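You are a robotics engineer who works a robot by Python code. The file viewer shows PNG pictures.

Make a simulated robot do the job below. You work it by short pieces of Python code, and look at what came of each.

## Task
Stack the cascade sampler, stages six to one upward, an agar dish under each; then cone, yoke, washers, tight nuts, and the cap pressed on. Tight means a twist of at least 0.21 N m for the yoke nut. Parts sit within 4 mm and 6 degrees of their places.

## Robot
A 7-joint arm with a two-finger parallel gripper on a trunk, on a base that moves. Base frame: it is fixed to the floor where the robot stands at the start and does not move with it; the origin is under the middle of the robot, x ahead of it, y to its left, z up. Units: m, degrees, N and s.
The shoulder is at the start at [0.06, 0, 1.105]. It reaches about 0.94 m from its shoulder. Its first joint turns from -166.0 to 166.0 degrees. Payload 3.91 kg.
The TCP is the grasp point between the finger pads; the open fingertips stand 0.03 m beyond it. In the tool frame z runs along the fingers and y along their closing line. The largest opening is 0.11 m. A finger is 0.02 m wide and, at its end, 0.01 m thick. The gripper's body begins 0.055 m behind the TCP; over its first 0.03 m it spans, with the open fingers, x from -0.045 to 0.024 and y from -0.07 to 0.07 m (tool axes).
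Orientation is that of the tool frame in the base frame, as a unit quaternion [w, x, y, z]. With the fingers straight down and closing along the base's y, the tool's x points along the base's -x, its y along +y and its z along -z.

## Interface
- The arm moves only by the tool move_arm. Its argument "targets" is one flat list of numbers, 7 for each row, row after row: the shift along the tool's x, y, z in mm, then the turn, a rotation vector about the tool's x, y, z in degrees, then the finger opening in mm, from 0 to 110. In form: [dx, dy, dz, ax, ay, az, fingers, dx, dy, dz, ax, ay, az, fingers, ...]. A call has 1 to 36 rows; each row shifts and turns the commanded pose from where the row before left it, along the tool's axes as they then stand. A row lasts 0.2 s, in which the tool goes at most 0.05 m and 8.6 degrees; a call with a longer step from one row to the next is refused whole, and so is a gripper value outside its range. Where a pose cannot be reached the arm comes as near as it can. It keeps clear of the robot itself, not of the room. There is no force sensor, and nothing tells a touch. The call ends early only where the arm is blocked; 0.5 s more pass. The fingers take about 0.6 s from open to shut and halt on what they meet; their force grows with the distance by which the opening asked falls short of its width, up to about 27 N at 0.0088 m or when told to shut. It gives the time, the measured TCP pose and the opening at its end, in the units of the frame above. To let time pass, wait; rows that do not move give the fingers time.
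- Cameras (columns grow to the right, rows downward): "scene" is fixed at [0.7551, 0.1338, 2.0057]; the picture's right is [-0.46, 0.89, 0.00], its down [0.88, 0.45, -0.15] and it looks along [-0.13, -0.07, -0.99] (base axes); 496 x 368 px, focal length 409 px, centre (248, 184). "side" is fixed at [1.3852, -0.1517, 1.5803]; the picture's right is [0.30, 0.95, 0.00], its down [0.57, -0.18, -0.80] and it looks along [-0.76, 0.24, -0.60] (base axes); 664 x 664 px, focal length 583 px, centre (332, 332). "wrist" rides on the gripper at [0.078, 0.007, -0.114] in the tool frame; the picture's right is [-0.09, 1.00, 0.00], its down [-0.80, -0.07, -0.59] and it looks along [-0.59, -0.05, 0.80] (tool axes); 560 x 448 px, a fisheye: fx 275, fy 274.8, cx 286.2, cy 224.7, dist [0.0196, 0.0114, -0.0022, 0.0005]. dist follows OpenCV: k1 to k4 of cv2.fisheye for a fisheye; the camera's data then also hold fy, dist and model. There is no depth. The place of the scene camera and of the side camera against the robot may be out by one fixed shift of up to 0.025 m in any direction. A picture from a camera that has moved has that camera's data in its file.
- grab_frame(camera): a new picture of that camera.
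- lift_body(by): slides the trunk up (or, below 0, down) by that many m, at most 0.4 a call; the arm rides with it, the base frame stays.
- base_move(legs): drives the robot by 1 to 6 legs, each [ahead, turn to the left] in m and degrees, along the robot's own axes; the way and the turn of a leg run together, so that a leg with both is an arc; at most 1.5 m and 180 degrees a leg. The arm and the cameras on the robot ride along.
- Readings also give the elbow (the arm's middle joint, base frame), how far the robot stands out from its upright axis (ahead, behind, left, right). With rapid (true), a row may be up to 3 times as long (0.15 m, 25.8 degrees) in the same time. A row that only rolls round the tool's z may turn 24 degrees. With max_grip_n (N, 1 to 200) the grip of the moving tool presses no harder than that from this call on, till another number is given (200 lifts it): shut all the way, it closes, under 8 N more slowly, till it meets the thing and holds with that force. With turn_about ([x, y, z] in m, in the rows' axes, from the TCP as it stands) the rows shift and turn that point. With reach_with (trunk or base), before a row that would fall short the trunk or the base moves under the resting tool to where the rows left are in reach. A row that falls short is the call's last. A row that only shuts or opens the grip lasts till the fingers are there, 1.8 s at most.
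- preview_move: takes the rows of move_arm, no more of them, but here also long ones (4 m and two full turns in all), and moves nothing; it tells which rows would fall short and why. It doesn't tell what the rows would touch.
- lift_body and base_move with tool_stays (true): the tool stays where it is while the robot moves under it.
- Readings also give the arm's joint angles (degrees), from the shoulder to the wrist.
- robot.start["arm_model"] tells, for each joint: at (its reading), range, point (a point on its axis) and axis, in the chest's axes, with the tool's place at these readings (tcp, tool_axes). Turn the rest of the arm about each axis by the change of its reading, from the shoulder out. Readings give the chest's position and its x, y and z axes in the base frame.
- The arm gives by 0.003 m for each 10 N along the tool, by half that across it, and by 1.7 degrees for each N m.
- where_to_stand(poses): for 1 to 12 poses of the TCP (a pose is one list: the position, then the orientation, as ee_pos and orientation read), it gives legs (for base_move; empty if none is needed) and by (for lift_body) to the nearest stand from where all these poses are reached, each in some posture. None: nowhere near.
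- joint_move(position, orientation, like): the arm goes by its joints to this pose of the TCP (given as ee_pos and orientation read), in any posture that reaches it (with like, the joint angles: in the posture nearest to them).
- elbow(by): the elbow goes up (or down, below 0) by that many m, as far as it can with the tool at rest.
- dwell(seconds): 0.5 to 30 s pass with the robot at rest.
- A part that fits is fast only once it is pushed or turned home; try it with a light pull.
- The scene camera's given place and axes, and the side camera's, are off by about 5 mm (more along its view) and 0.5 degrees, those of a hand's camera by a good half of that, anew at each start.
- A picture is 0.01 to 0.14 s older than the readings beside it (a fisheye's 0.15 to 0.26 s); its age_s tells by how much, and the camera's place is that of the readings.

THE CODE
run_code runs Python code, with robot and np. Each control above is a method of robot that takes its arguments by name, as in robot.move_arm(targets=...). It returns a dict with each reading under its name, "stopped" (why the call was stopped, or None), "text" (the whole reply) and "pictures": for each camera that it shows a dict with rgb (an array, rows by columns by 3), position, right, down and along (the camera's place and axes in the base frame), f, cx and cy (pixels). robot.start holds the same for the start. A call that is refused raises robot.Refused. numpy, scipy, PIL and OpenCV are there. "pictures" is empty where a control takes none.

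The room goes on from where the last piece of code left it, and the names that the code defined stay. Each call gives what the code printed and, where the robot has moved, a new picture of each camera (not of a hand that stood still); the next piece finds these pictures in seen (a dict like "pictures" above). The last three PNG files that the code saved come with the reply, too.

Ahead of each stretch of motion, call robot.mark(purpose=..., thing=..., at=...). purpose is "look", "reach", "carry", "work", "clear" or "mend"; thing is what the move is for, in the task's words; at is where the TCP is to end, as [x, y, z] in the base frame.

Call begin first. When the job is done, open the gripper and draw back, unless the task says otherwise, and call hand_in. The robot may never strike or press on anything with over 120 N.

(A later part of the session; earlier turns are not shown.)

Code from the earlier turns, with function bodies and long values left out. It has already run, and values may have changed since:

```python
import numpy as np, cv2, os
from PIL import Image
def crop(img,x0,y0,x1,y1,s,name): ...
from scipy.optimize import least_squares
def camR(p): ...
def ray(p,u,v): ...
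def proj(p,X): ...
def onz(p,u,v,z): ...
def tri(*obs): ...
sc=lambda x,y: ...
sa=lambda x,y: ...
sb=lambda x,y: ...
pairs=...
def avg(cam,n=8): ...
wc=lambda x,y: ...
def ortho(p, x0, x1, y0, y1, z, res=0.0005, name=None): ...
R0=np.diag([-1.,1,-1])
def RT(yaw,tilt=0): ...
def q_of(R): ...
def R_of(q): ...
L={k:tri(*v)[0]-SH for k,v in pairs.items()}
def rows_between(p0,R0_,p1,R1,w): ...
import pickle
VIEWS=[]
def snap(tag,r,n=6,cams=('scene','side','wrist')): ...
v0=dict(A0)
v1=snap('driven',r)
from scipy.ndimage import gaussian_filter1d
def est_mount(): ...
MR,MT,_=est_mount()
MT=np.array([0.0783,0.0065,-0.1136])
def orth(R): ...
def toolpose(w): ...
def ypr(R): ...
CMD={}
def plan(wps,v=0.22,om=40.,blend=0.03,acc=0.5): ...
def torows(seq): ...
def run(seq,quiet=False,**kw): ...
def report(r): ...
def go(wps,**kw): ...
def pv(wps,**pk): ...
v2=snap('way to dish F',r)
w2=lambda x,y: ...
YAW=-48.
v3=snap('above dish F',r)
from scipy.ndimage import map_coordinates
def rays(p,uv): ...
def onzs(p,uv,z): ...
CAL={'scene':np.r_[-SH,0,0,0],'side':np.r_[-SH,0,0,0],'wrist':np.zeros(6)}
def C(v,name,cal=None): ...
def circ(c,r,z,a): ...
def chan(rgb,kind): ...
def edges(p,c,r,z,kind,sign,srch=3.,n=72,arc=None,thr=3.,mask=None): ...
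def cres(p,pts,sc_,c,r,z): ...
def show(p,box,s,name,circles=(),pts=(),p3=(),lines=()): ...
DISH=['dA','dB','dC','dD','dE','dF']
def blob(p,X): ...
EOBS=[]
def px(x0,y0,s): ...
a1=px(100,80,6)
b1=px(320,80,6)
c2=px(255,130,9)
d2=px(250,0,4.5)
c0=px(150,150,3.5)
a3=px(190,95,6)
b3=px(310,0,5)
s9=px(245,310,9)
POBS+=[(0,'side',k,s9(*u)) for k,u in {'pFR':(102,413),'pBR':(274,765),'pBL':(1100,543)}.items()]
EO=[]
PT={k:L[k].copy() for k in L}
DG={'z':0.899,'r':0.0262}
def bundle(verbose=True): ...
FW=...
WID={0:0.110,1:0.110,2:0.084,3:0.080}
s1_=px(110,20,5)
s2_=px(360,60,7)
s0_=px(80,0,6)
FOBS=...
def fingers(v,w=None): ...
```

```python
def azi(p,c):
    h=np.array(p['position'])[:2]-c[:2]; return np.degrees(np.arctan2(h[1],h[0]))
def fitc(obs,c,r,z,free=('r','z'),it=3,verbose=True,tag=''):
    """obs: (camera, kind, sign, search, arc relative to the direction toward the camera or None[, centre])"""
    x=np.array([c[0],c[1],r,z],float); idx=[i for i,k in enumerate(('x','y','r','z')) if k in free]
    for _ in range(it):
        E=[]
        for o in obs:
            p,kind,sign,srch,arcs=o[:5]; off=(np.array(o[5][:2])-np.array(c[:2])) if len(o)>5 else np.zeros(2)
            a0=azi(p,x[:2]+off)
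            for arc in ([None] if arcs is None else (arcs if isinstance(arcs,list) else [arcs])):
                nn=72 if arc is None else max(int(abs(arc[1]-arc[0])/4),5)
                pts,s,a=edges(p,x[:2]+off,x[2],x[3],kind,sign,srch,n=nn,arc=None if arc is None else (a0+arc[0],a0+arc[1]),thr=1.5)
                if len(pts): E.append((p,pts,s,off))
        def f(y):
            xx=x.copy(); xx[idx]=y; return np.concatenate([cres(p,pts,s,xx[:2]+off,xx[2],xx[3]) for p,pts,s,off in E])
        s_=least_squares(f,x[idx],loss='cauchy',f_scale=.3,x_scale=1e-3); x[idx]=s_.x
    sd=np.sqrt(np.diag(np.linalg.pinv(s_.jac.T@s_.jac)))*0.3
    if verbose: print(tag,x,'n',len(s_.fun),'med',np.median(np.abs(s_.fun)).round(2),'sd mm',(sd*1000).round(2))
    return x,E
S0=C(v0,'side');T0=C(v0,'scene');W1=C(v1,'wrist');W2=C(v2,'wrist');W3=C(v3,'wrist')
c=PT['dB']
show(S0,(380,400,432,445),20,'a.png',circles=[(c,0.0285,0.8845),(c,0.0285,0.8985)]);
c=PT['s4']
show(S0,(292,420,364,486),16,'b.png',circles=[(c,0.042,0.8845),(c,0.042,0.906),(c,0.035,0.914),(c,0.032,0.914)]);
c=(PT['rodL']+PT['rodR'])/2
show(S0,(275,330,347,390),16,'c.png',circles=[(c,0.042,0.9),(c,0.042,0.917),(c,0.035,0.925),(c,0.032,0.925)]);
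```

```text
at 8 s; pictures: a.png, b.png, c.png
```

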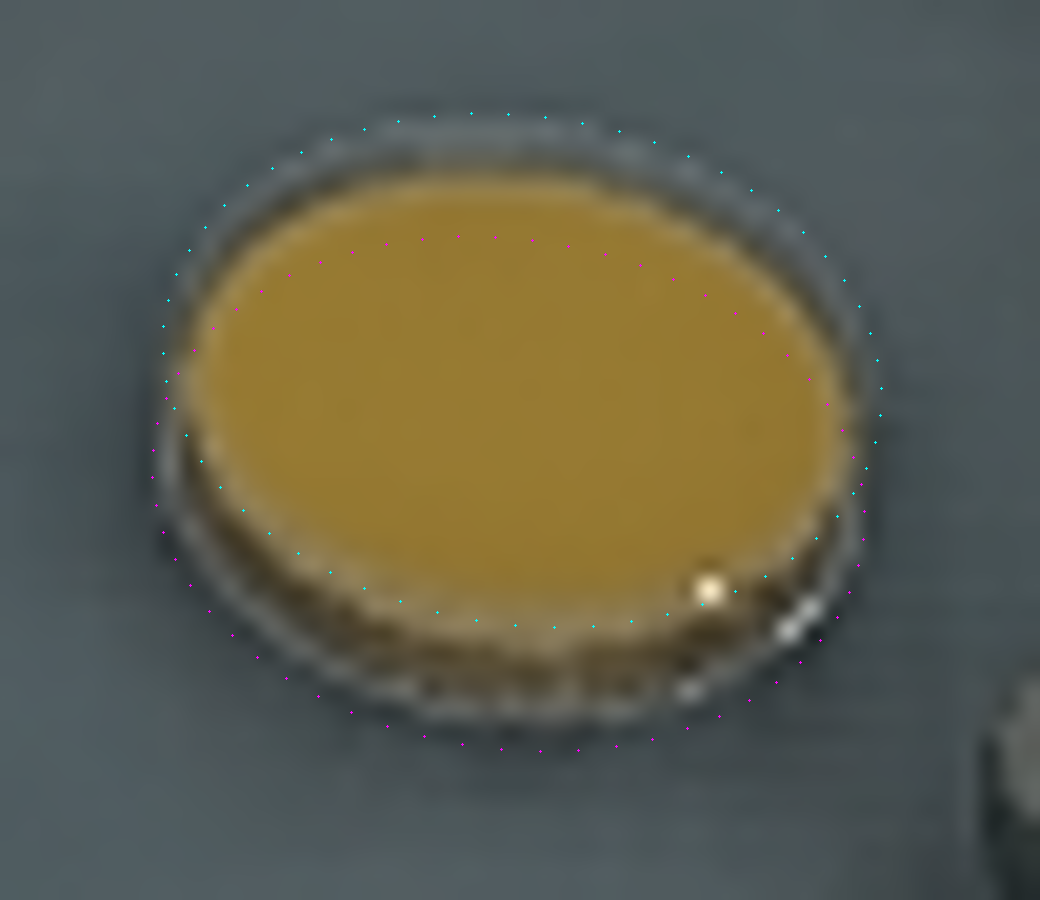

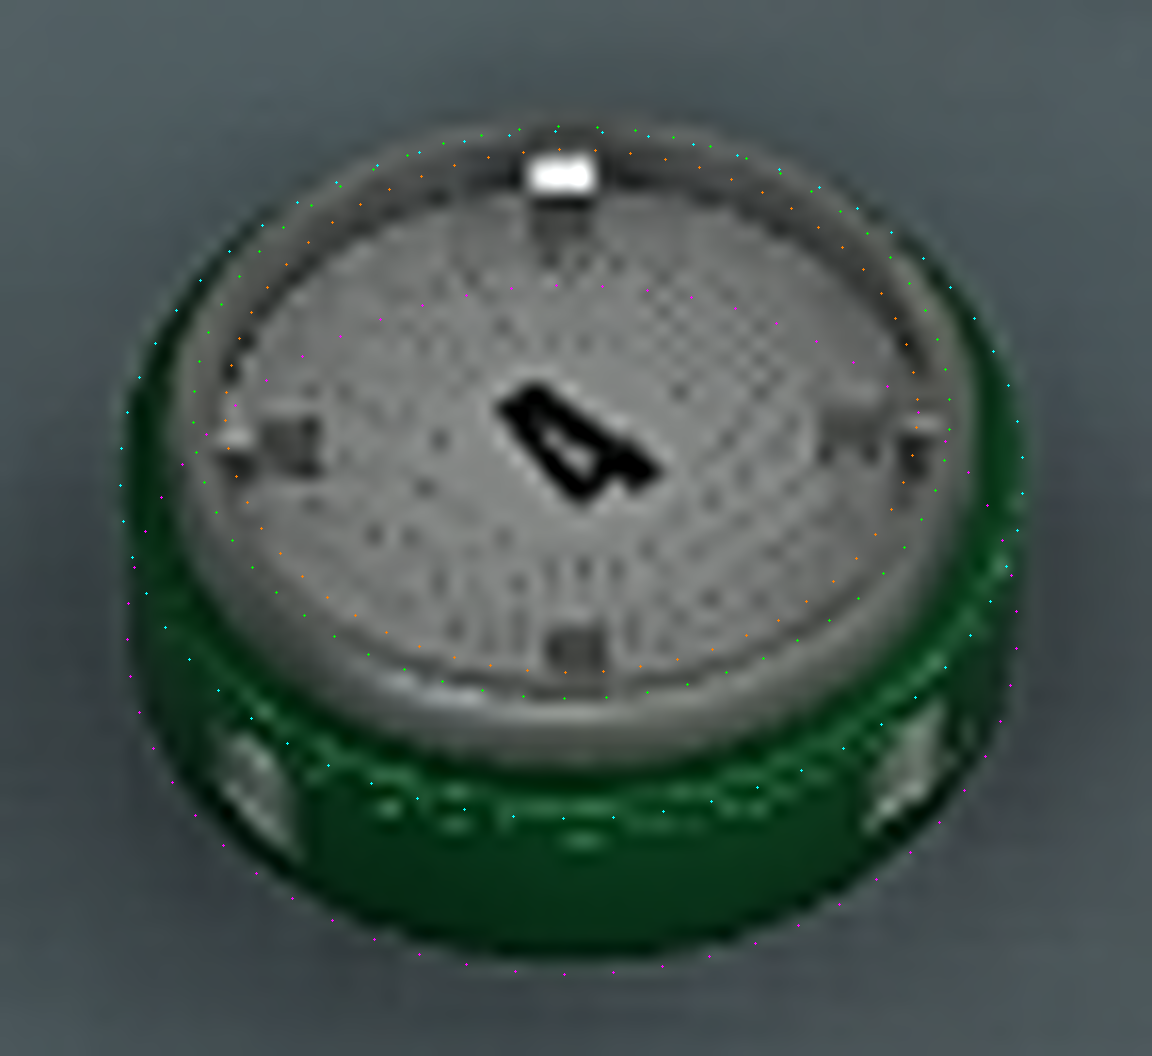

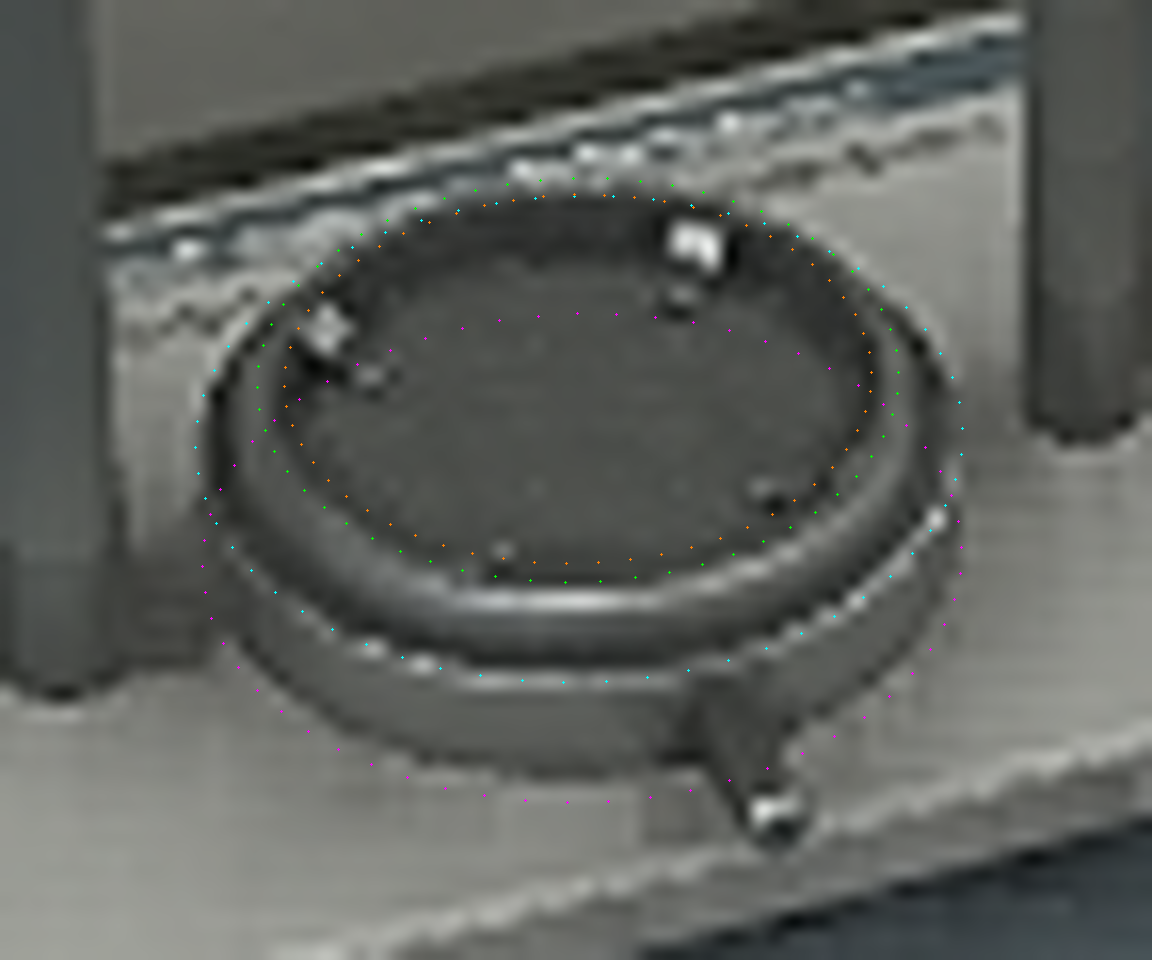

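```python
ZM=0.8865
x,_=fitc([(W3,'yel',-1,2,(80,280))],PT['dF'],0.0263,DG['z'],free=('x','y'),tag='dF local')
print(fitc([(S0,'lum',-1,1.5,(120,240),PT[k]) for k in('dA','dB','dC','dD')]+[(W3,'lum',-1,1.5,(100,260),PT['dF'])],PT['dA'],0.0285,0.8985,tag='dish rim')[0])
print(fitc([(S0,'lum',-1,1.5,(-70,70),PT[k]) for k in('dA','dB','dC','dD')]+[(W3,'lum',-1,1.5,(-70,70),PT['dF'])],PT['dA'],0.028,0.8865,tag='dish foot')[0])
CMD['p']=CMD['p']+np.array([0.0012,0.0014,0.0004])
tgt=np.array([x[0],x[1],0.9225])
robot.mark(purpose='reach',thing='agar dish',at=list(map(float,tgt)))
r=go([(tgt+[0,0,0.022],YAW,72),(tgt,YAW,70)],v=0.1)
v4=snap('at dish F',r,n=4)
show(C(v4,'wrist'),(180,115,400,295),6,'b.png',p3=fingers(v4),circles=[(PT['dF'],DG['r'],DG['z']),(PT['dF'],0.0285,0.8985)]);
show(C(v4,'side'),(395,290,475,355),14,'a.png',p3=fingers(v4),circles=[(PT['dF'],DG['r'],DG['z'])]);
```

```text
dF local [0.5826 0.3147 0.0263 0.8942] n 50 med 0.1 sd mm [0.05 0.06]
dish rim [ 0.8599 -0.1226  0.0281  0.8988] n 157 med 0.11 sd mm [0.12 0.19]
[ 0.8599 -0.1226  0.0281  0.8988]
dish foot [ 0.8599 -0.1226  0.0277  0.8861] n 175 med 0.1 sd mm [0.06 0.14]
[ 0.8599 -0.1226  0.0277  0.8861]
t 9.8 cmd [0.5826 0.3147 0.9225] [-48.   0.   0.] | cam-derived [0.583  0.3155 0.9219] [-47.97  -0.19  -0.04] | read [0.5818, 0.3172, 0.9227] w 0.0703 j [-8.2, 39.6, 36.9, 113.2, -37.2, 39.5, 120.8] chest z 1.1057
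at 10 s; pictures: scene, wrist, side, b.png, a.png
```

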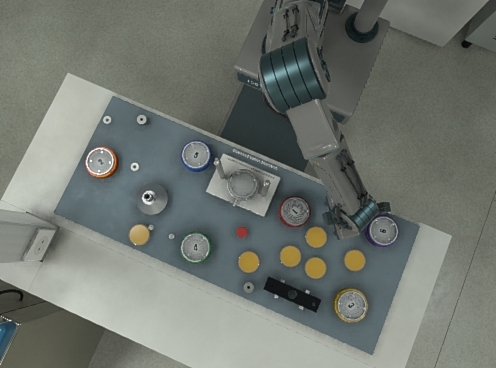

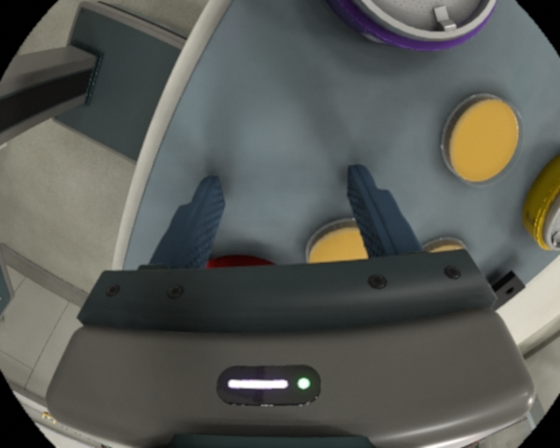

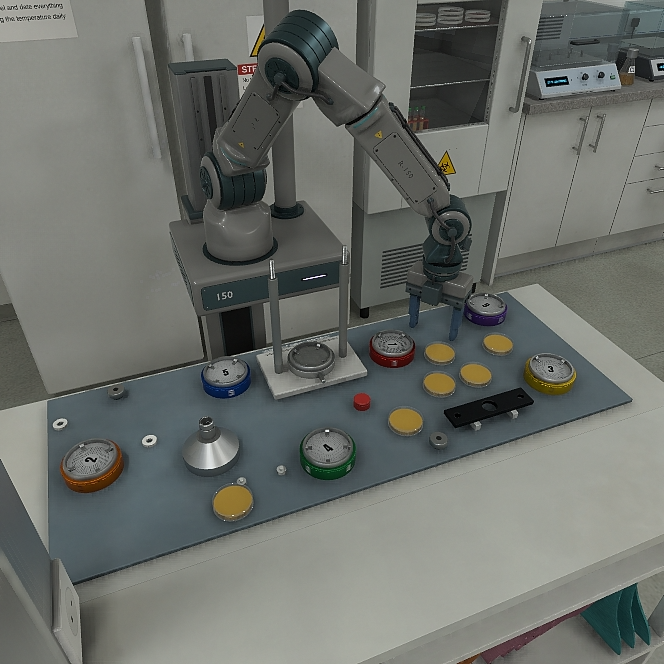

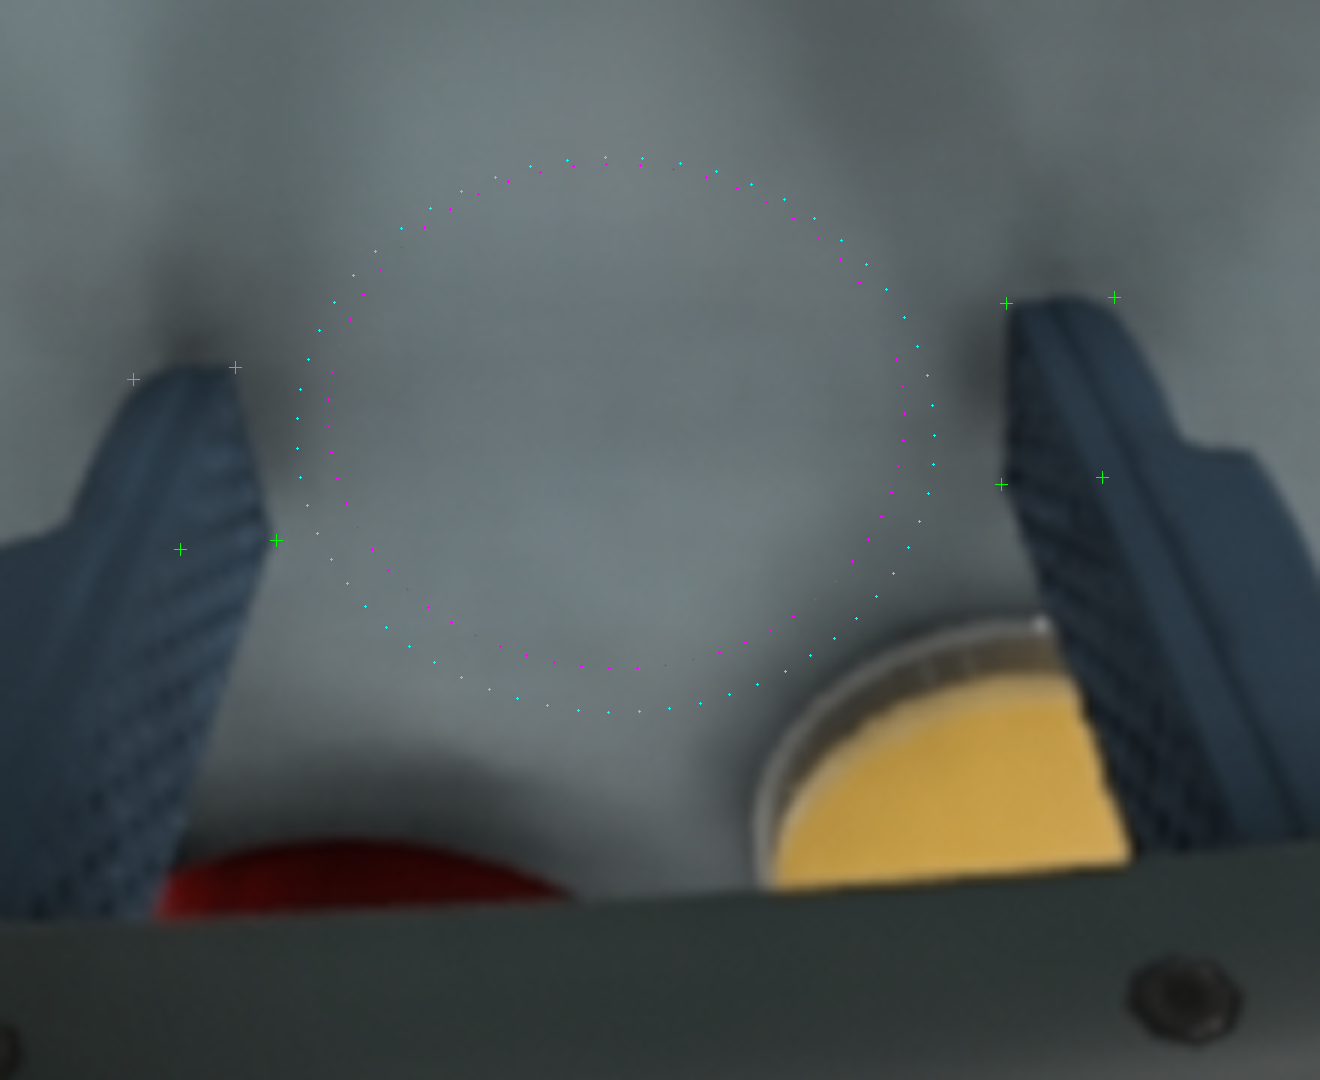

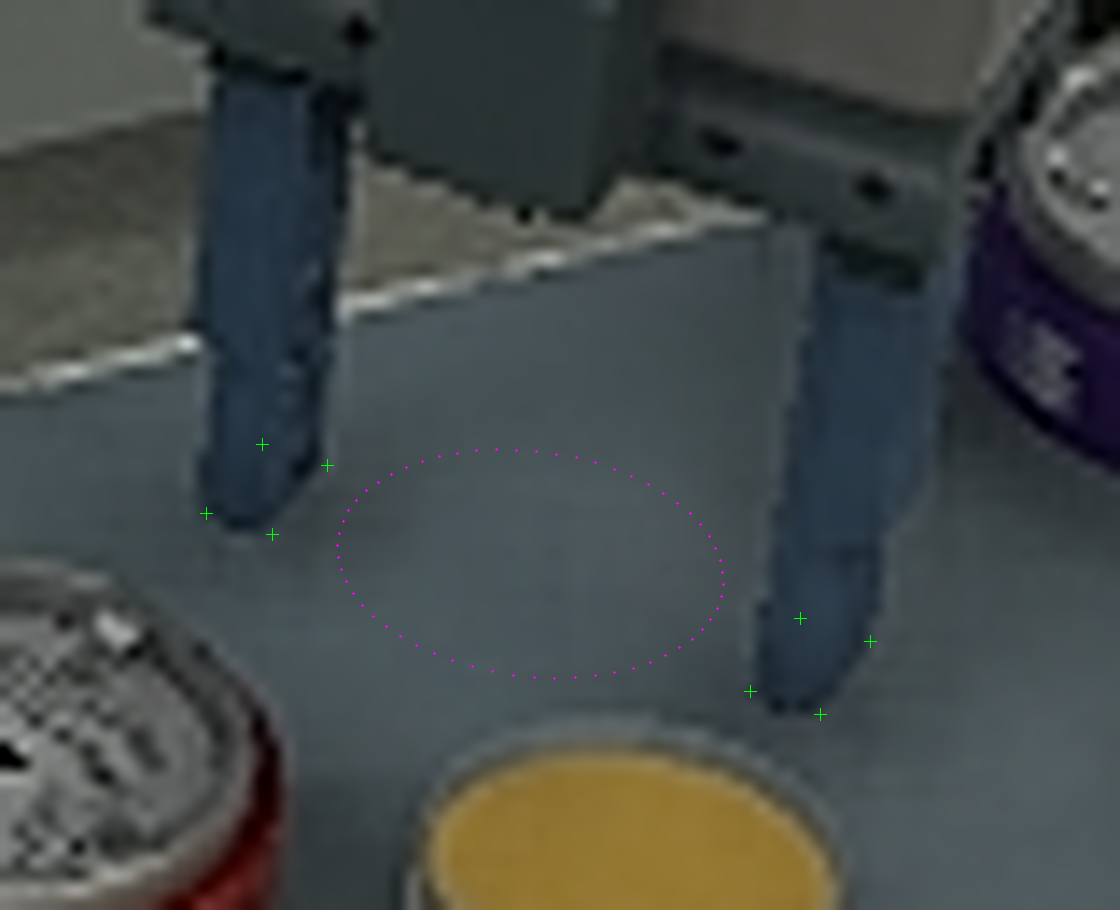

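```python
def diff(va,vb,cn,name,s=2):
    d=np.abs(va[cn]['rgb'].astype(int)-vb[cn]['rgb']).max(2); im=np.clip(d*4,0,255).astype(np.uint8)
    Image.fromarray(cv2.resize(im,None,fx=s,fy=s,interpolation=cv2.INTER_NEAREST)).save(name)
diff(v0,v4,'side','a.png')
def dish_at(v,guess,z=None,cams=('scene','side'),tag=''):
    z=DG['z'] if z is None else z
    obs=[]
    for cn in cams:
        p=C(v,cn); obs.append((p,'yel',-1,2.5,None if cn=='scene' else (80,280)))
    return fitc(obs,guess,0.0263,z,free=('x','y'),it=4,tag=tag)[0]
u,_,_=blob(C(v4,'side'),[0.655,0.30,0.894]); g=onz(C(v4,'side'),*u,0.893); print(g)
x=dish_at(v4,g,tag='dF new')
for d in DISH[:5]: dish_at(v4,PT[d],tag=d+str(PT[d]))
show(C(v4,'wrist'),(280,180,480,290),6,'b.png',circles=[(x,DG['r'],DG['z']),(x,0.028,0.8988),(x,0.0277,0.8862)]);
```

```text
[0.6475 0.2984 0.893 ]
dF new [0.6493 0.297  0.0263 0.8942] n 122 med 0.08 sd mm [0.11 0.11]
dA[ 0.8599 -0.1226  0.8942] [ 0.8602 -0.1224  0.0263  0.8942] n 122 med 0.1 sd mm [0.1  0.08]
dB[0.7891 0.1683 0.8942] [0.7892 0.1681 0.0263 0.8942] n 122 med 0.0 sd mm [0.1  0.09]
dC[0.7253 0.2588 0.8942] [0.7254 0.2587 0.0263 0.8942] n 122 med 0.1 sd mm [0.11 0.1 ]
dD[0.7219 0.3309 0.8942] [0.7221 0.3308 0.0263 0.8942] n 122 med 0.09 sd mm [0.11 0.1 ]
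dE[0.6567 0.4135 0.8942] [0.6568 0.4136 0.0263 0.8942] n 122 med 0.1 sd mm [0.11 0.11]
at 10 s; pictures: a.png, b.png
```

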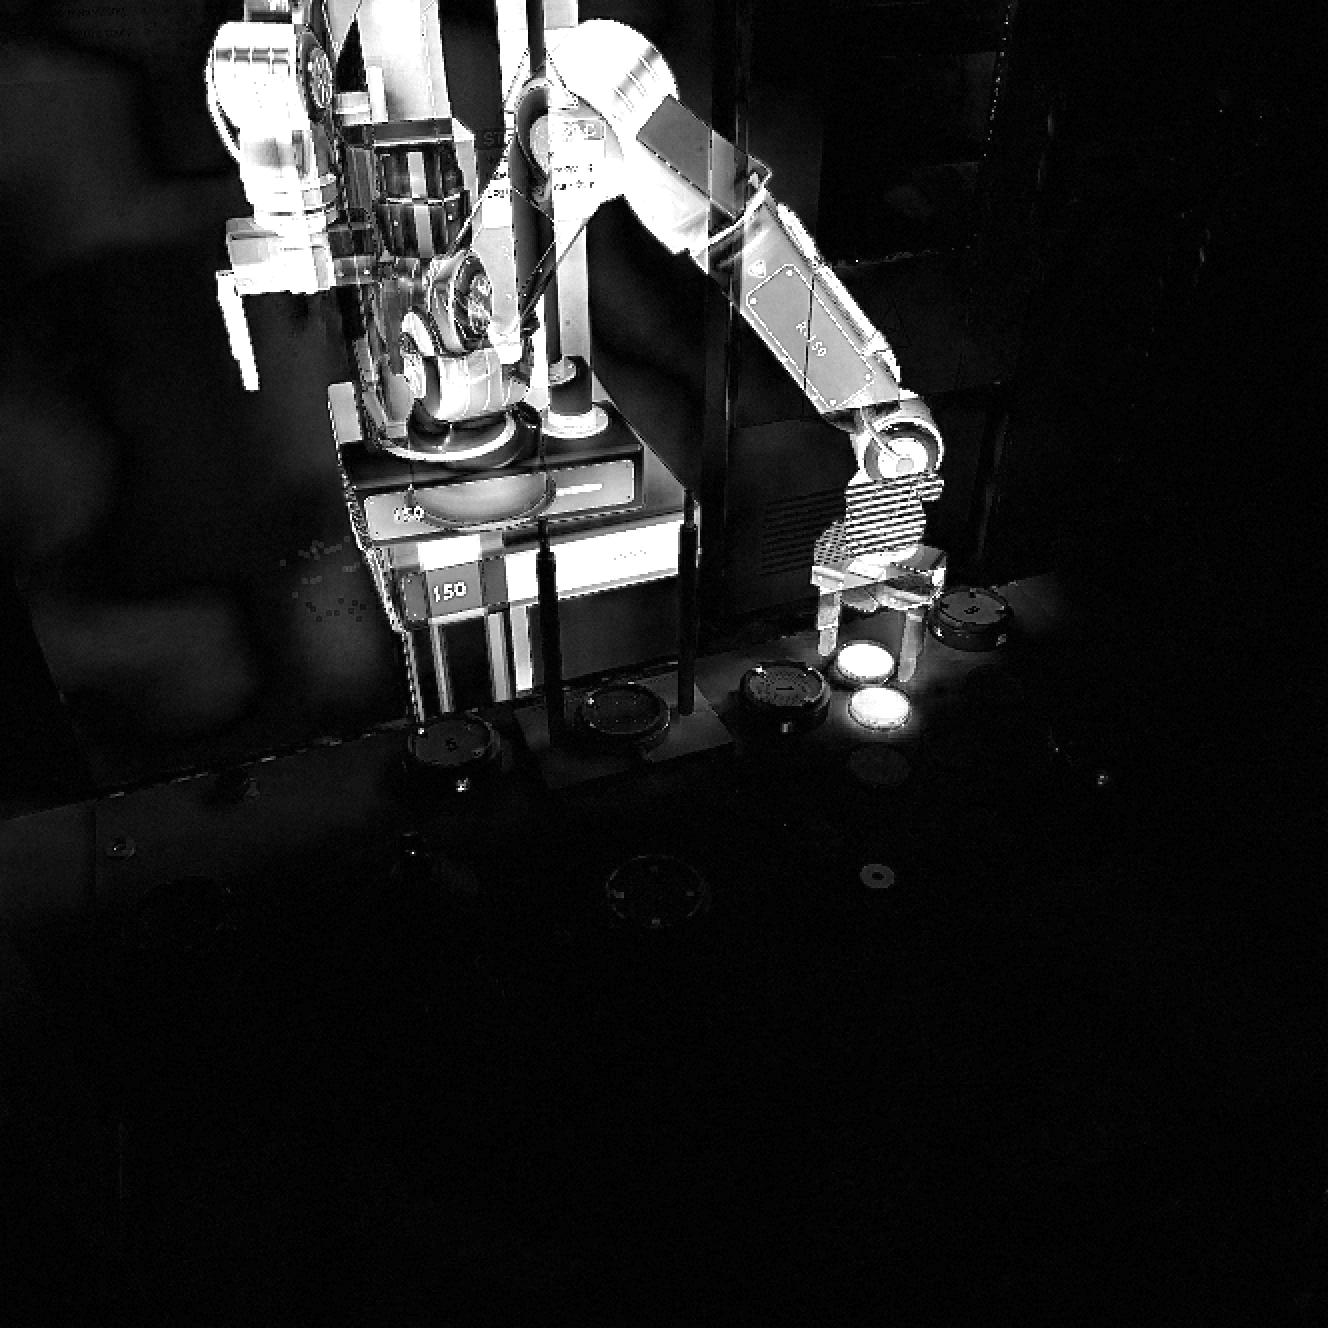

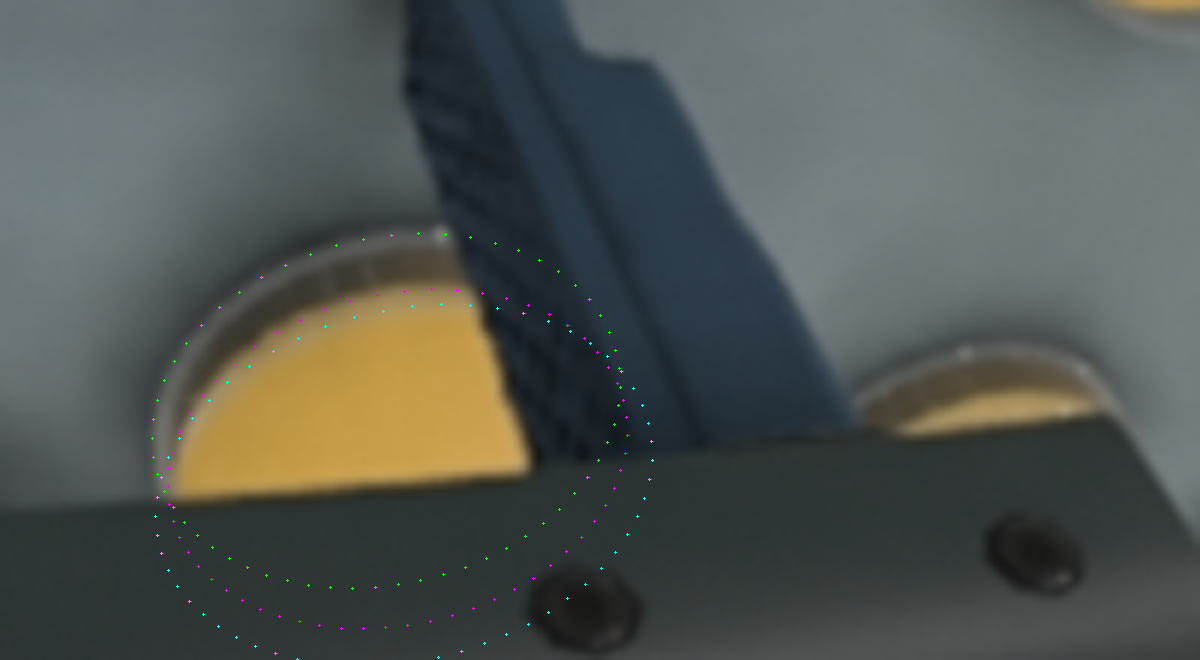

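```python
PT['dF2']=np.r_[x[:2],DG['z']]
tgt=np.array([x[0]-0.0004,x[1]-0.0007,0.9230])
robot.mark(purpose='mend',thing='agar dish',at=list(map(float,tgt)))
here=CMD['p'].copy()
r=go([(here+[0.002,0,0.03],-50,70),(tgt+[-0.002,0,0.032],-66,68),(tgt,-66,68)],v=0.1,acc=0.3)
v5=snap('at dish F again',r,n=4)
show(C(v5,'wrist'),(180,115,400,295),6,'b.png',p3=fingers(v5),circles=[(x,DG['r'],DG['z']),(x,0.028,0.8988)]);
```

```text
t 11.9 cmd [0.6489 0.2963 0.923 ] [-66.   0.   0.] | cam-derived [0.6477 0.2982 0.9235] [-66.19   0.14  -0.15] | read [0.6483, 0.2985, 0.9231] w 0.0683 j [-6.2, 42.5, 32.6, 104.4, -32.2, 42.7, 126.7] chest z 1.1055
at 12 s; pictures: scene, wrist, side, b.png
```

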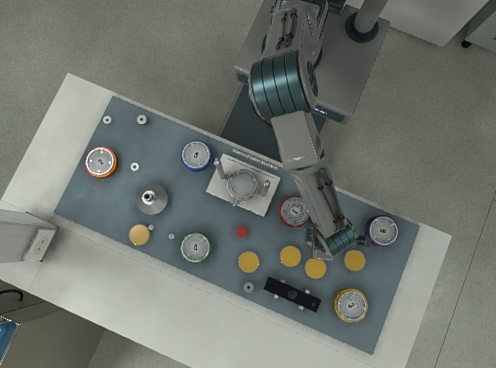

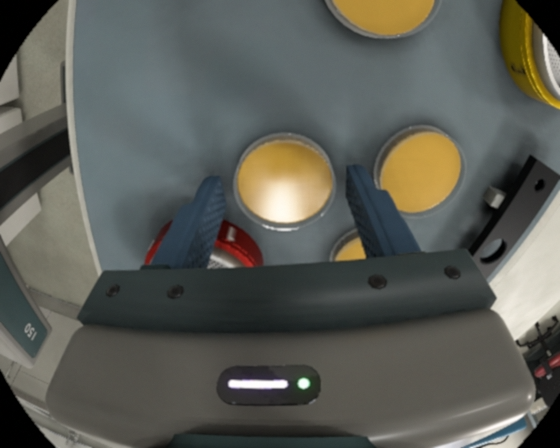

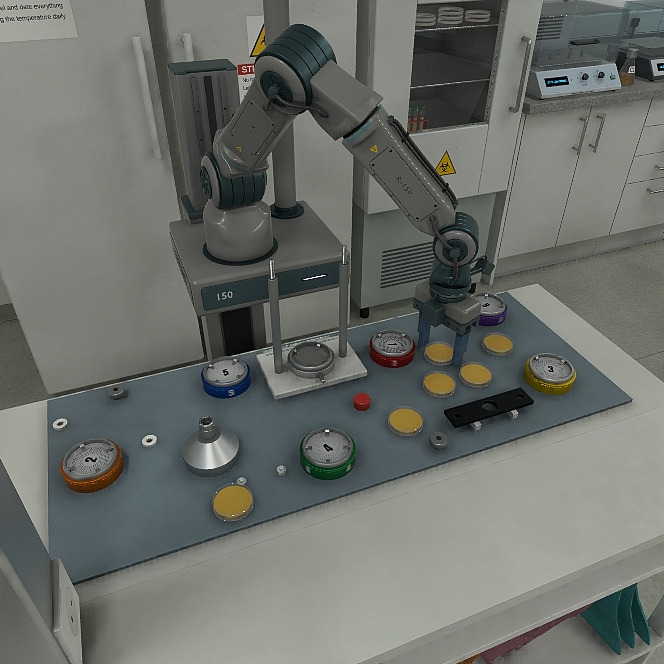

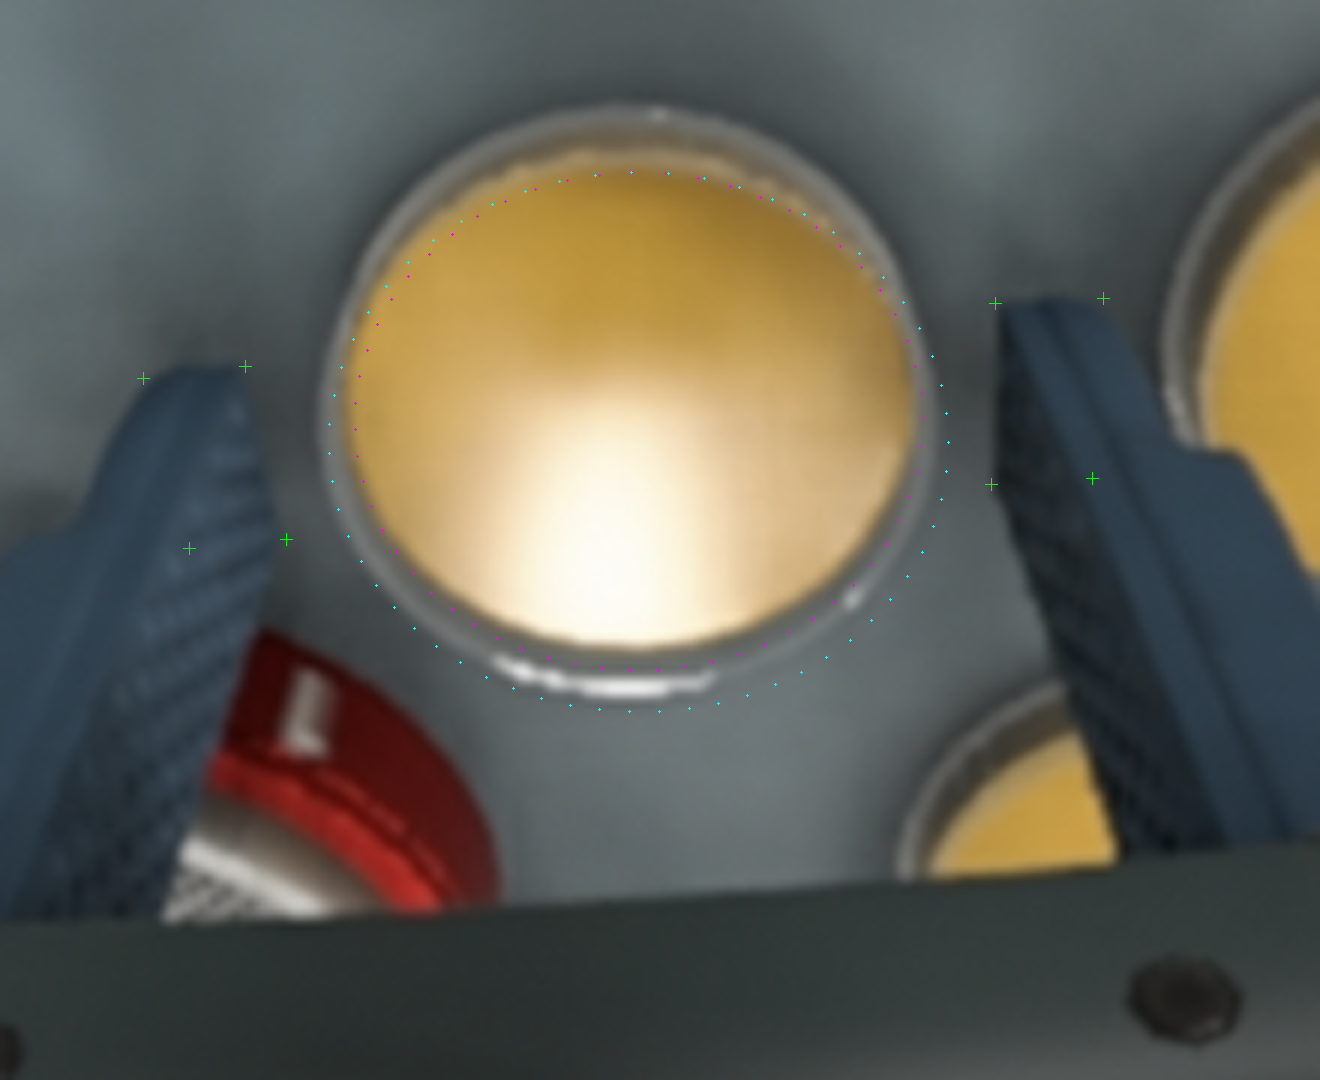

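```python
CMDS={2:([0.575+.0012,0.22+.0014,1.19+.0004],-86.3),3:([0.575+.0012,0.311+.0014,0.975+.0004],-48),4:([0.5826,0.3147,0.9225],-48),5:([0.6489,0.2963,0.923],-66)}
def wmask(pts,w=0.07):
    # outside the hand's own silhouette
    u,v=pts[:,0],pts[:,1]
    body=(v>268-(u-180)*0.055-4)&(u>70)&(u<500)
    return ~body
def dish_in(vi,k,arc=(70,290)):
    v=VIEWS[vi]; p=C(v,'wrist'); return fitc([(p,'yel',-1,4,arc)],PT[k],0.0263,DG['z'],free=('x','y'),it=4,verbose=False)[0]
for vi,ks in{2:['dF','dC','dD','dB'],3:['dF','dE'],4:['dE'],5:['dF2','dD','dE']}.items():
    tp,tR=toolpose(VIEWS[vi]['wrist'])
    print(vi,'cmd-camderived',((np.array(CMDS[vi][0])-tp)*1000).round(1),'read-camderived',((VIEWS[vi]['p']-tp)*1000).round(1),ypr(tR).round(2),ypr(VIEWS[vi]['R']).round(2))
    for k in ks: print('   ',k,'map - seen',((PT[k][:2]-dish_in(vi,k)[:2])*1000).round(1))
dish_at(v5,PT['dF2'],cams=('side',),tag='dF2 side now')
dish_at(v4,PT['dF2'],cams=('side',),tag='dF2 side before')
show(C(v5,'side'),(405,310,485,385),14,'a.png',p3=fingers(v5),circles=[(x,DG['r'],DG['z'])]);
```

```text
2 cmd-camderived [-0.4 -0.3 -1. ] read-camderived [-0.2  2.  -0.4] [-86.15  -0.21  -0.12] [-86.19  -0.24  -0.09]
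    dF map - seen [0.1 0.1]
    dC map - seen [ 0. -0.]
    dD map - seen [0.1 0. ]
    dB map - seen [ 0.1 -0.3]
3 cmd-camderived [0.1 0.1 0.2] read-camderived [-1.2  1.  -0.1] [-48.27  -0.2    0.22] [-48.31  -0.16   0.2 ]
    dF map - seen [-0.  -0.1]
    dE map - seen [0.1 0.2]
4 cmd-camderived [-0.4 -0.8  0.6] read-camderived [-1.2  1.7  0.8] [-47.97  -0.19  -0.04] [-48.05  -0.1    0.05]
    dE map - seen [0.5 0.4]
5 cmd-camderived [ 1.2 -1.9 -0.5] read-camderived [ 0.6  0.3 -0.4] [-66.19   0.14  -0.15] [-66.17   0.19  -0.13]
    dF2 map - seen [ 1.6 -1.7]
    dD map - seen [ 2.3 -1.6]
    dE map - seen [ 1.8 -1.2]
dF2 side now [0.6496 0.2969 0.0263 0.8942] n 50 med 0.0 sd mm [0.17 0.19]
dF2 side before [0.6495 0.2969 0.0263 0.8942] n 50 med 0.01 sd mm [0.18 0.16]
at 12 s; pictures: a.png
```

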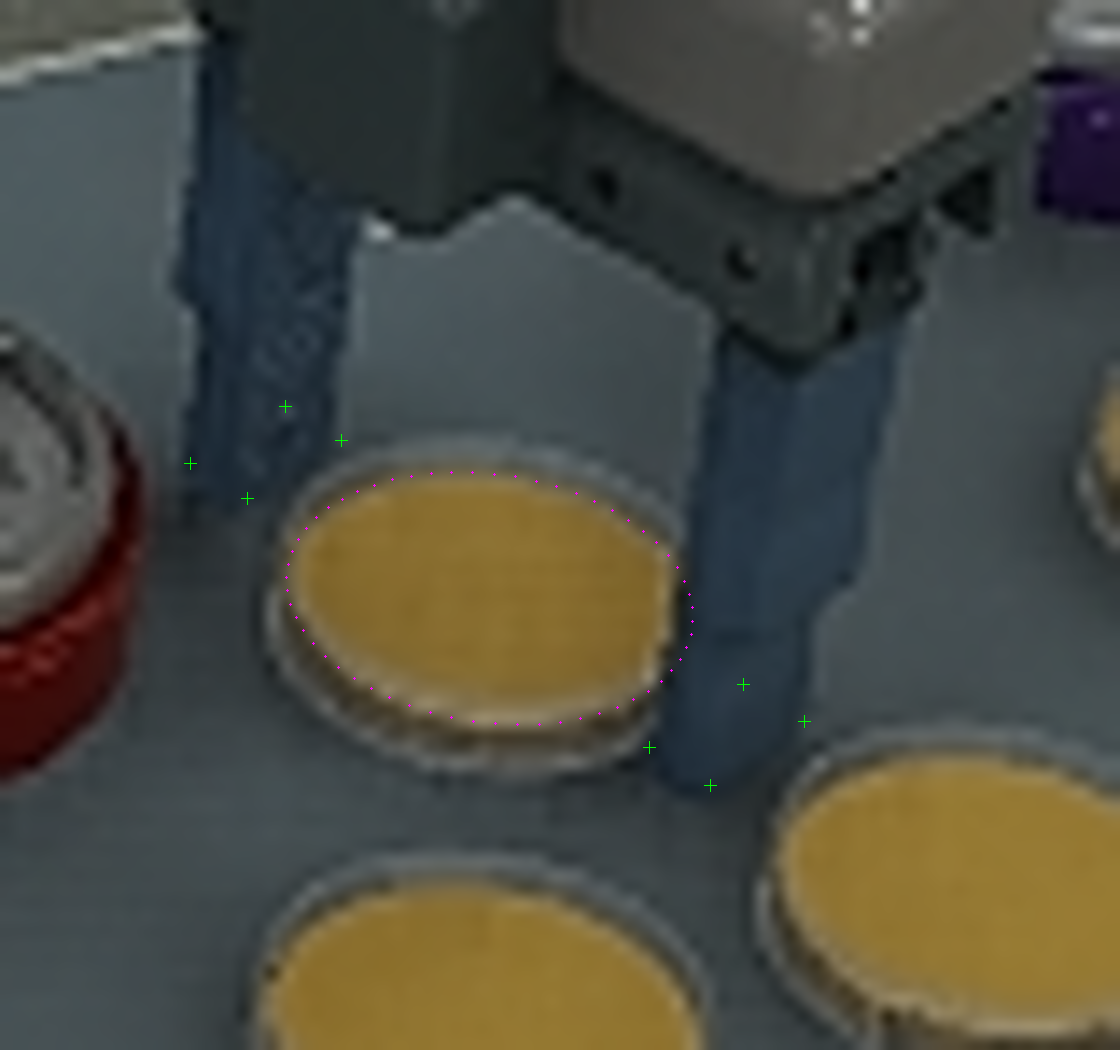

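```python
def Cw(v,p=None,R=None):
    """the wrist camera for a given tool pose (default: the commanded one)"""
    p=v['cp'] if p is None else p; R=v['cR'] if R is None else R
    w=dict(v['wrist']); w['position']=p+R@MT; w['right'],w['down'],w['along']=(R@MR).T
    return C({'wrist':w},'wrist')
for vi,(p_,y_) in CMDS.items(): VIEWS[vi]['cp']=np.array(p_); VIEWS[vi]['cR']=RT(y_)
for vi in(0,1): VIEWS[vi]['cp'],VIEWS[vi]['cR']=toolpose(VIEWS[vi]['wrist'])
_snap=snap
def snap(tag,r,n=4,cams=('scene','side','wrist')):
    v={c:avg(c,n) for c in cams}; v['tag']=tag; v['p']=np.array(r['ee_pos']); v['R']=R_of(r['orientation']); v['w']=r['width']; v['j']=r.get('joint angles')
    v['cp']=CMD['p'].copy(); v['cR']=CMD['R'].copy(); v['cw']=CMD['w']
    VIEWS.append(v); pickle.dump(v,open(f'view{len(VIEWS)-1:03d}.pkl','wb')); return v
def Ch(v):
    """the wrist camera in the hand's frame: TCP at the origin, z up, x away from the camera, y along the closing line"""
    return Cw(v,np.zeros(3),R0)
def held_dish(v,z=-0.0285,free=('x','y','z'),arc=(60,300)):
    x=fitc([(Ch(v),'yel',-1,5,arc)],[0,0],0.0263,z,free=('x','y'),it=3,verbose=False)[0]
    return fitc([(Ch(v),'yel',-1,2,arc)],x,0.0263,z,free=free,it=3,tag='dish in hand')[0]
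held_dish(v5); held_dish(v5,z=DG['z']-0.923,free=('x','y'))
def grip(w,f=None,n=1):
    kw={} if f is None else {'max_grip_n':f}
    return run([(CMD['p'].copy(),CMD['R'].copy(),float(w))]*n,**kw)
robot.mark(purpose='reach',thing='agar dish',at=list(map(float,CMD['p'])))
r=grip(0,10)
v6=snap('dish 1 gripped',r)
h=held_dish(v6)
show(Ch(v6),(180,115,400,295),6,'b.png',circles=[(h,0.0263,h[3]),(h,0.028,h[3]+0.0046),(h,0.0277,h[3]-0.008)]);
```

```text
dish in hand [ 0.0001  0.0003  0.0263 -0.03  ] n 60 med 0.12 sd mm [0.15 0.04 0.19]
dish in hand [-0.0007  0.0003  0.0263 -0.0288] n 60 med 0.31 sd mm [0.08 0.08]
t 13.6 cmd [0.6489 0.2963 0.923 ] [-66.   0.   0.] | cam-derived [0.6475 0.2981 0.9233] [-66.15   0.1   -0.07] | read [0.6482, 0.2983, 0.9229] w 0.0546 j [-6.3, 42.4, 32.5, 104.5, -32.2, 42.6, 126.7] chest z 1.1055
dish in hand [ 0.0012 -0.0002  0.0263 -0.0294] n 60 med 0.12 sd mm [0.14 0.04 0.19]
at 14 s; pictures: scene, wrist, side, b.png
```

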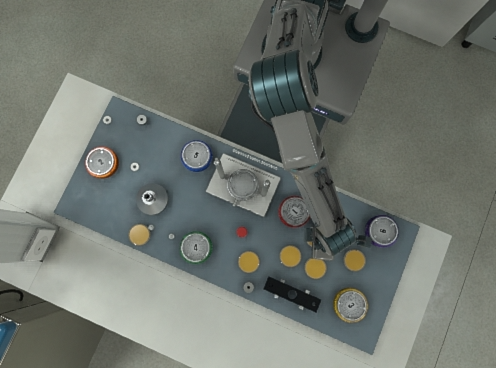

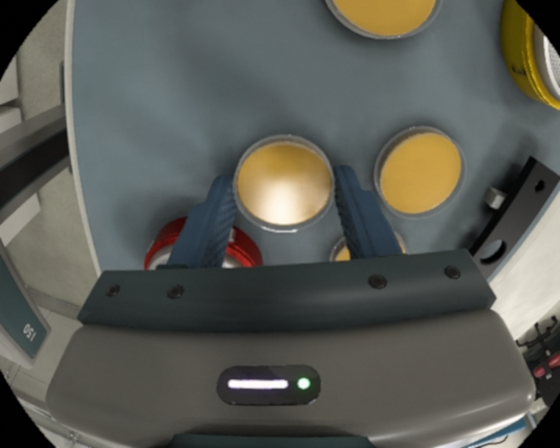

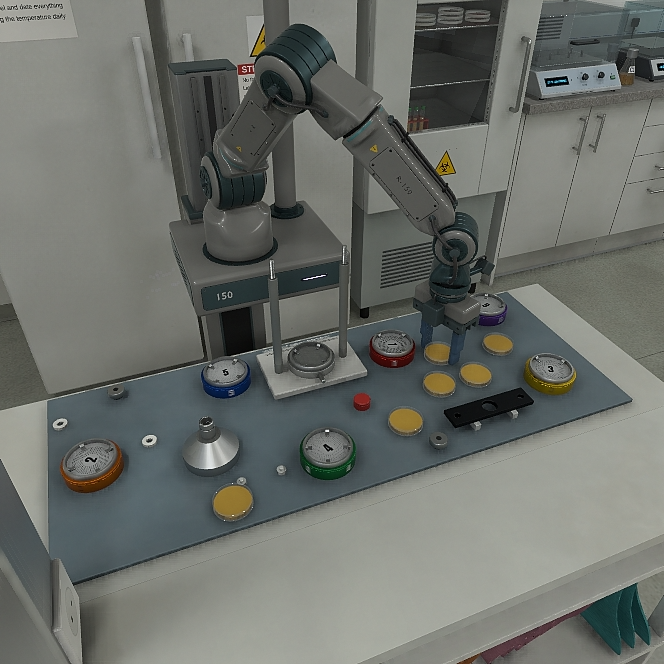

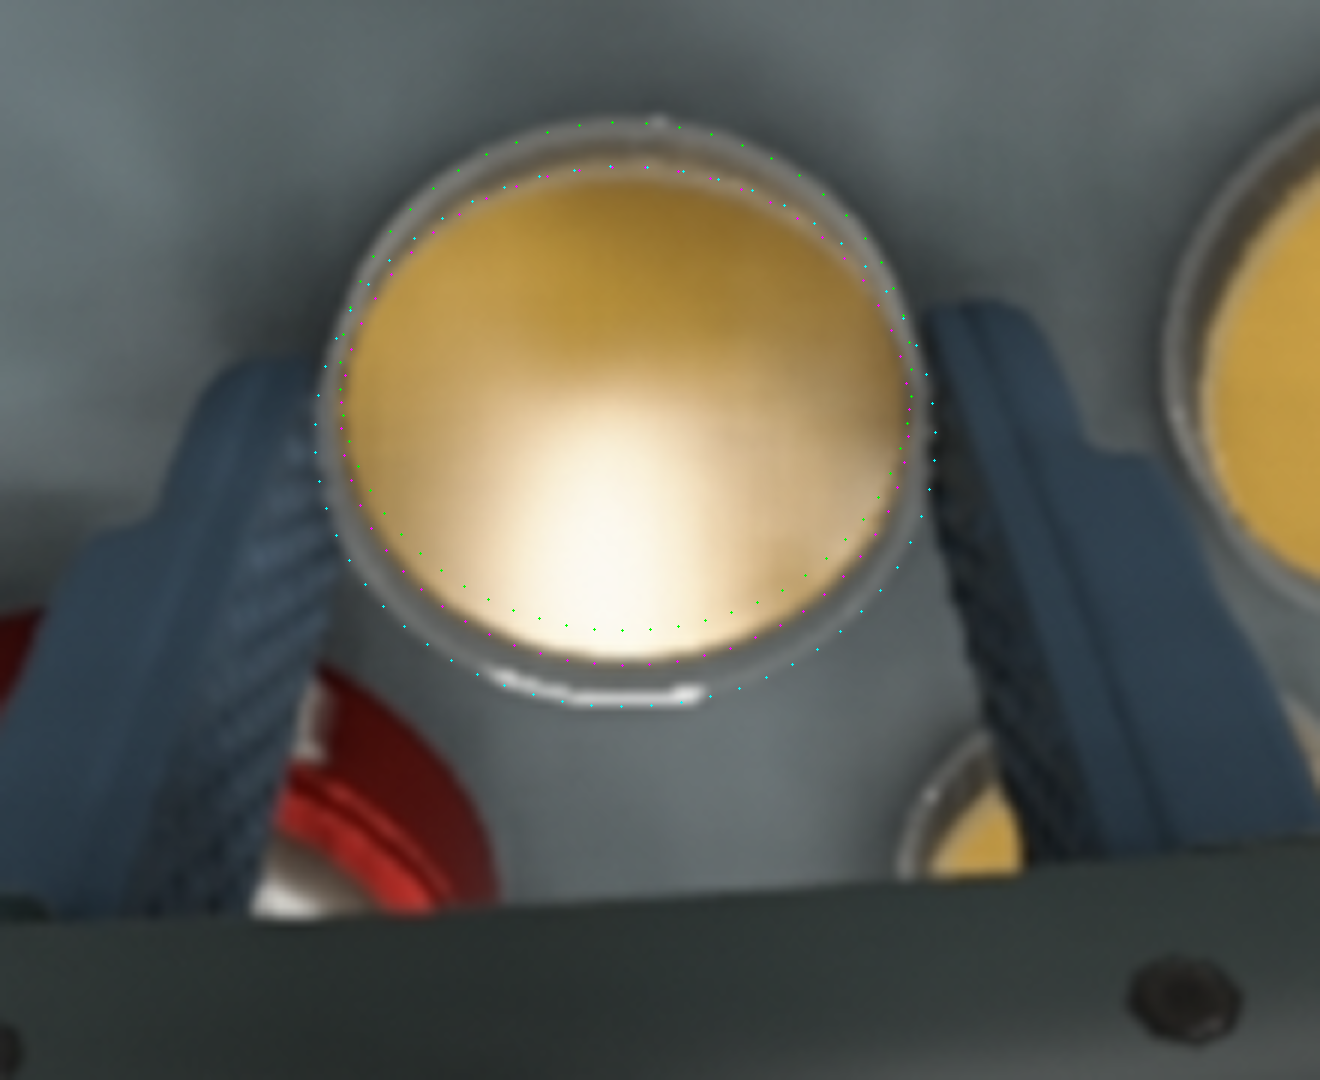

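```python
S2=C(v2,'side')
for z in(0.13,0.135,0.14):
    print(z,[((onz(S2,*s2_(*u),1.1904+z)-v2['cp'])[:2]*1000).round(0) for u in[(112,280),(375,335),(500,280)]])
# rods: silhouettes in all views
def rod_edges(p,c,r,z0,z1,sign,srch=2.5,n=25):
    zs=np.linspace(z0,z1,n); a0=np.radians(azi(p,np.array(c))); out=[]
    im=chan(p['rgb'],'lum')
    for sd in(-1,1):
        off=np.array([np.cos(a0+sd*np.pi/2),np.sin(a0+sd*np.pi/2),0])
        X=np.stack([np.full(n,c[0]),np.full(n,c[1]),zs],1)+r*off
        u=proj(p,X); t=proj(p,X+[0,0,1e-3])-u; t/=np.linalg.norm(t,axis=1)[:,None]; nn=np.stack([t[:,1],-t[:,0]],1)
        s=np.arange(-srch-1,srch+1.01,.1); G=u[:,None]+s[None,:,None]*nn[:,None]
        g=np.abs(gaussian_filter1d(map_coordinates(im,[G[...,1],G[...,0]],order=3,mode='nearest'),5,axis=1,order=1))*10; g[:,:10]=0;g[:,-10:]=0
        i=g.argmax(1); ok=(g.max(1)>5)&(i>10)&(i<len(s)-11); out.append((u+s[i][:,None]*nn)[ok])
    return np.vstack(out)
def rod_res(p,pts,c,r):
    d=rays(p,pts); o=np.array(p['position']); h=d[:,:2]/np.linalg.norm(d[:,:2],axis=1)[:,None]; w=np.array(c[:2])-o[:2]
    dist=np.abs(h[:,0]*w[1]-h[:,1]*w[0]); rng=(h@w)/np.linalg.norm(d[:,:2],axis=1)
    return (dist-r)/rng*p['f']
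W2=Cw(v2)
for k,obs in{'rodL':[(S0,0.92,1.08),(W1,0.91,1.07),(W2,0.905,1.08)],'rodR':[(S0,0.92,1.08),(W1,0.905,0.97),(T0,0.92,1.0)]}.items():
    x=np.r_[PT[k][:2],0.006]
    for _ in range(3):
        E=[(p,rod_edges(p,x[:2],x[2],z0,z1,1)) for p,z0,z1 in obs]
        f=least_squares(lambda y:np.concatenate([rod_res(p,e,y,y[2]) for p,e in E]),x,loss='cauchy',f_scale=.3,x_scale=1e-3); x=f.x
    print(k,x,np.median(np.abs(f.fun)),[len(e) for p,e in E]); PT[k+'_']=x
cB=(PT['rodL_'][:2]+PT['rodR_'][:2])/2; print(cB,np.linalg.norm(PT['rodL_'][:2]-PT['rodR_'][:2]))
show(W1,(355,95,435,175),14,'a.png',circles=[(cB,0.0415,0.9025),(cB,0.0415,0.917),(cB,0.037,0.924),(cB,0.034,0.924)]);
show(S0,(255,235,365,300),12,'b.png',circles=[(PT[k],r_,z_) for k in('rodL_','rodR_') for r_,z_ in((0.006,1.096),(0.003,1.124))]);
```

```text
0.13 [array([-37., -29.]), array([17.,  8.]), array([-12.,  50.])]
0.135 [array([-20., -36.]), array([33.,  0.]), array([ 4., 41.])]
0.14 [array([ -2., -43.]), array([49., -7.]), array([21., 33.])]
rodL [0.6123 0.1203 0.0072] 0.29677812437712237 [47, 41, 46]
rodR [0.6215 0.0009 0.0073] 0.19811549569603878 [50, 48, 49]
[0.6169 0.0606] 0.11978145461022423
at 14 s; pictures: a.png, b.png
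```

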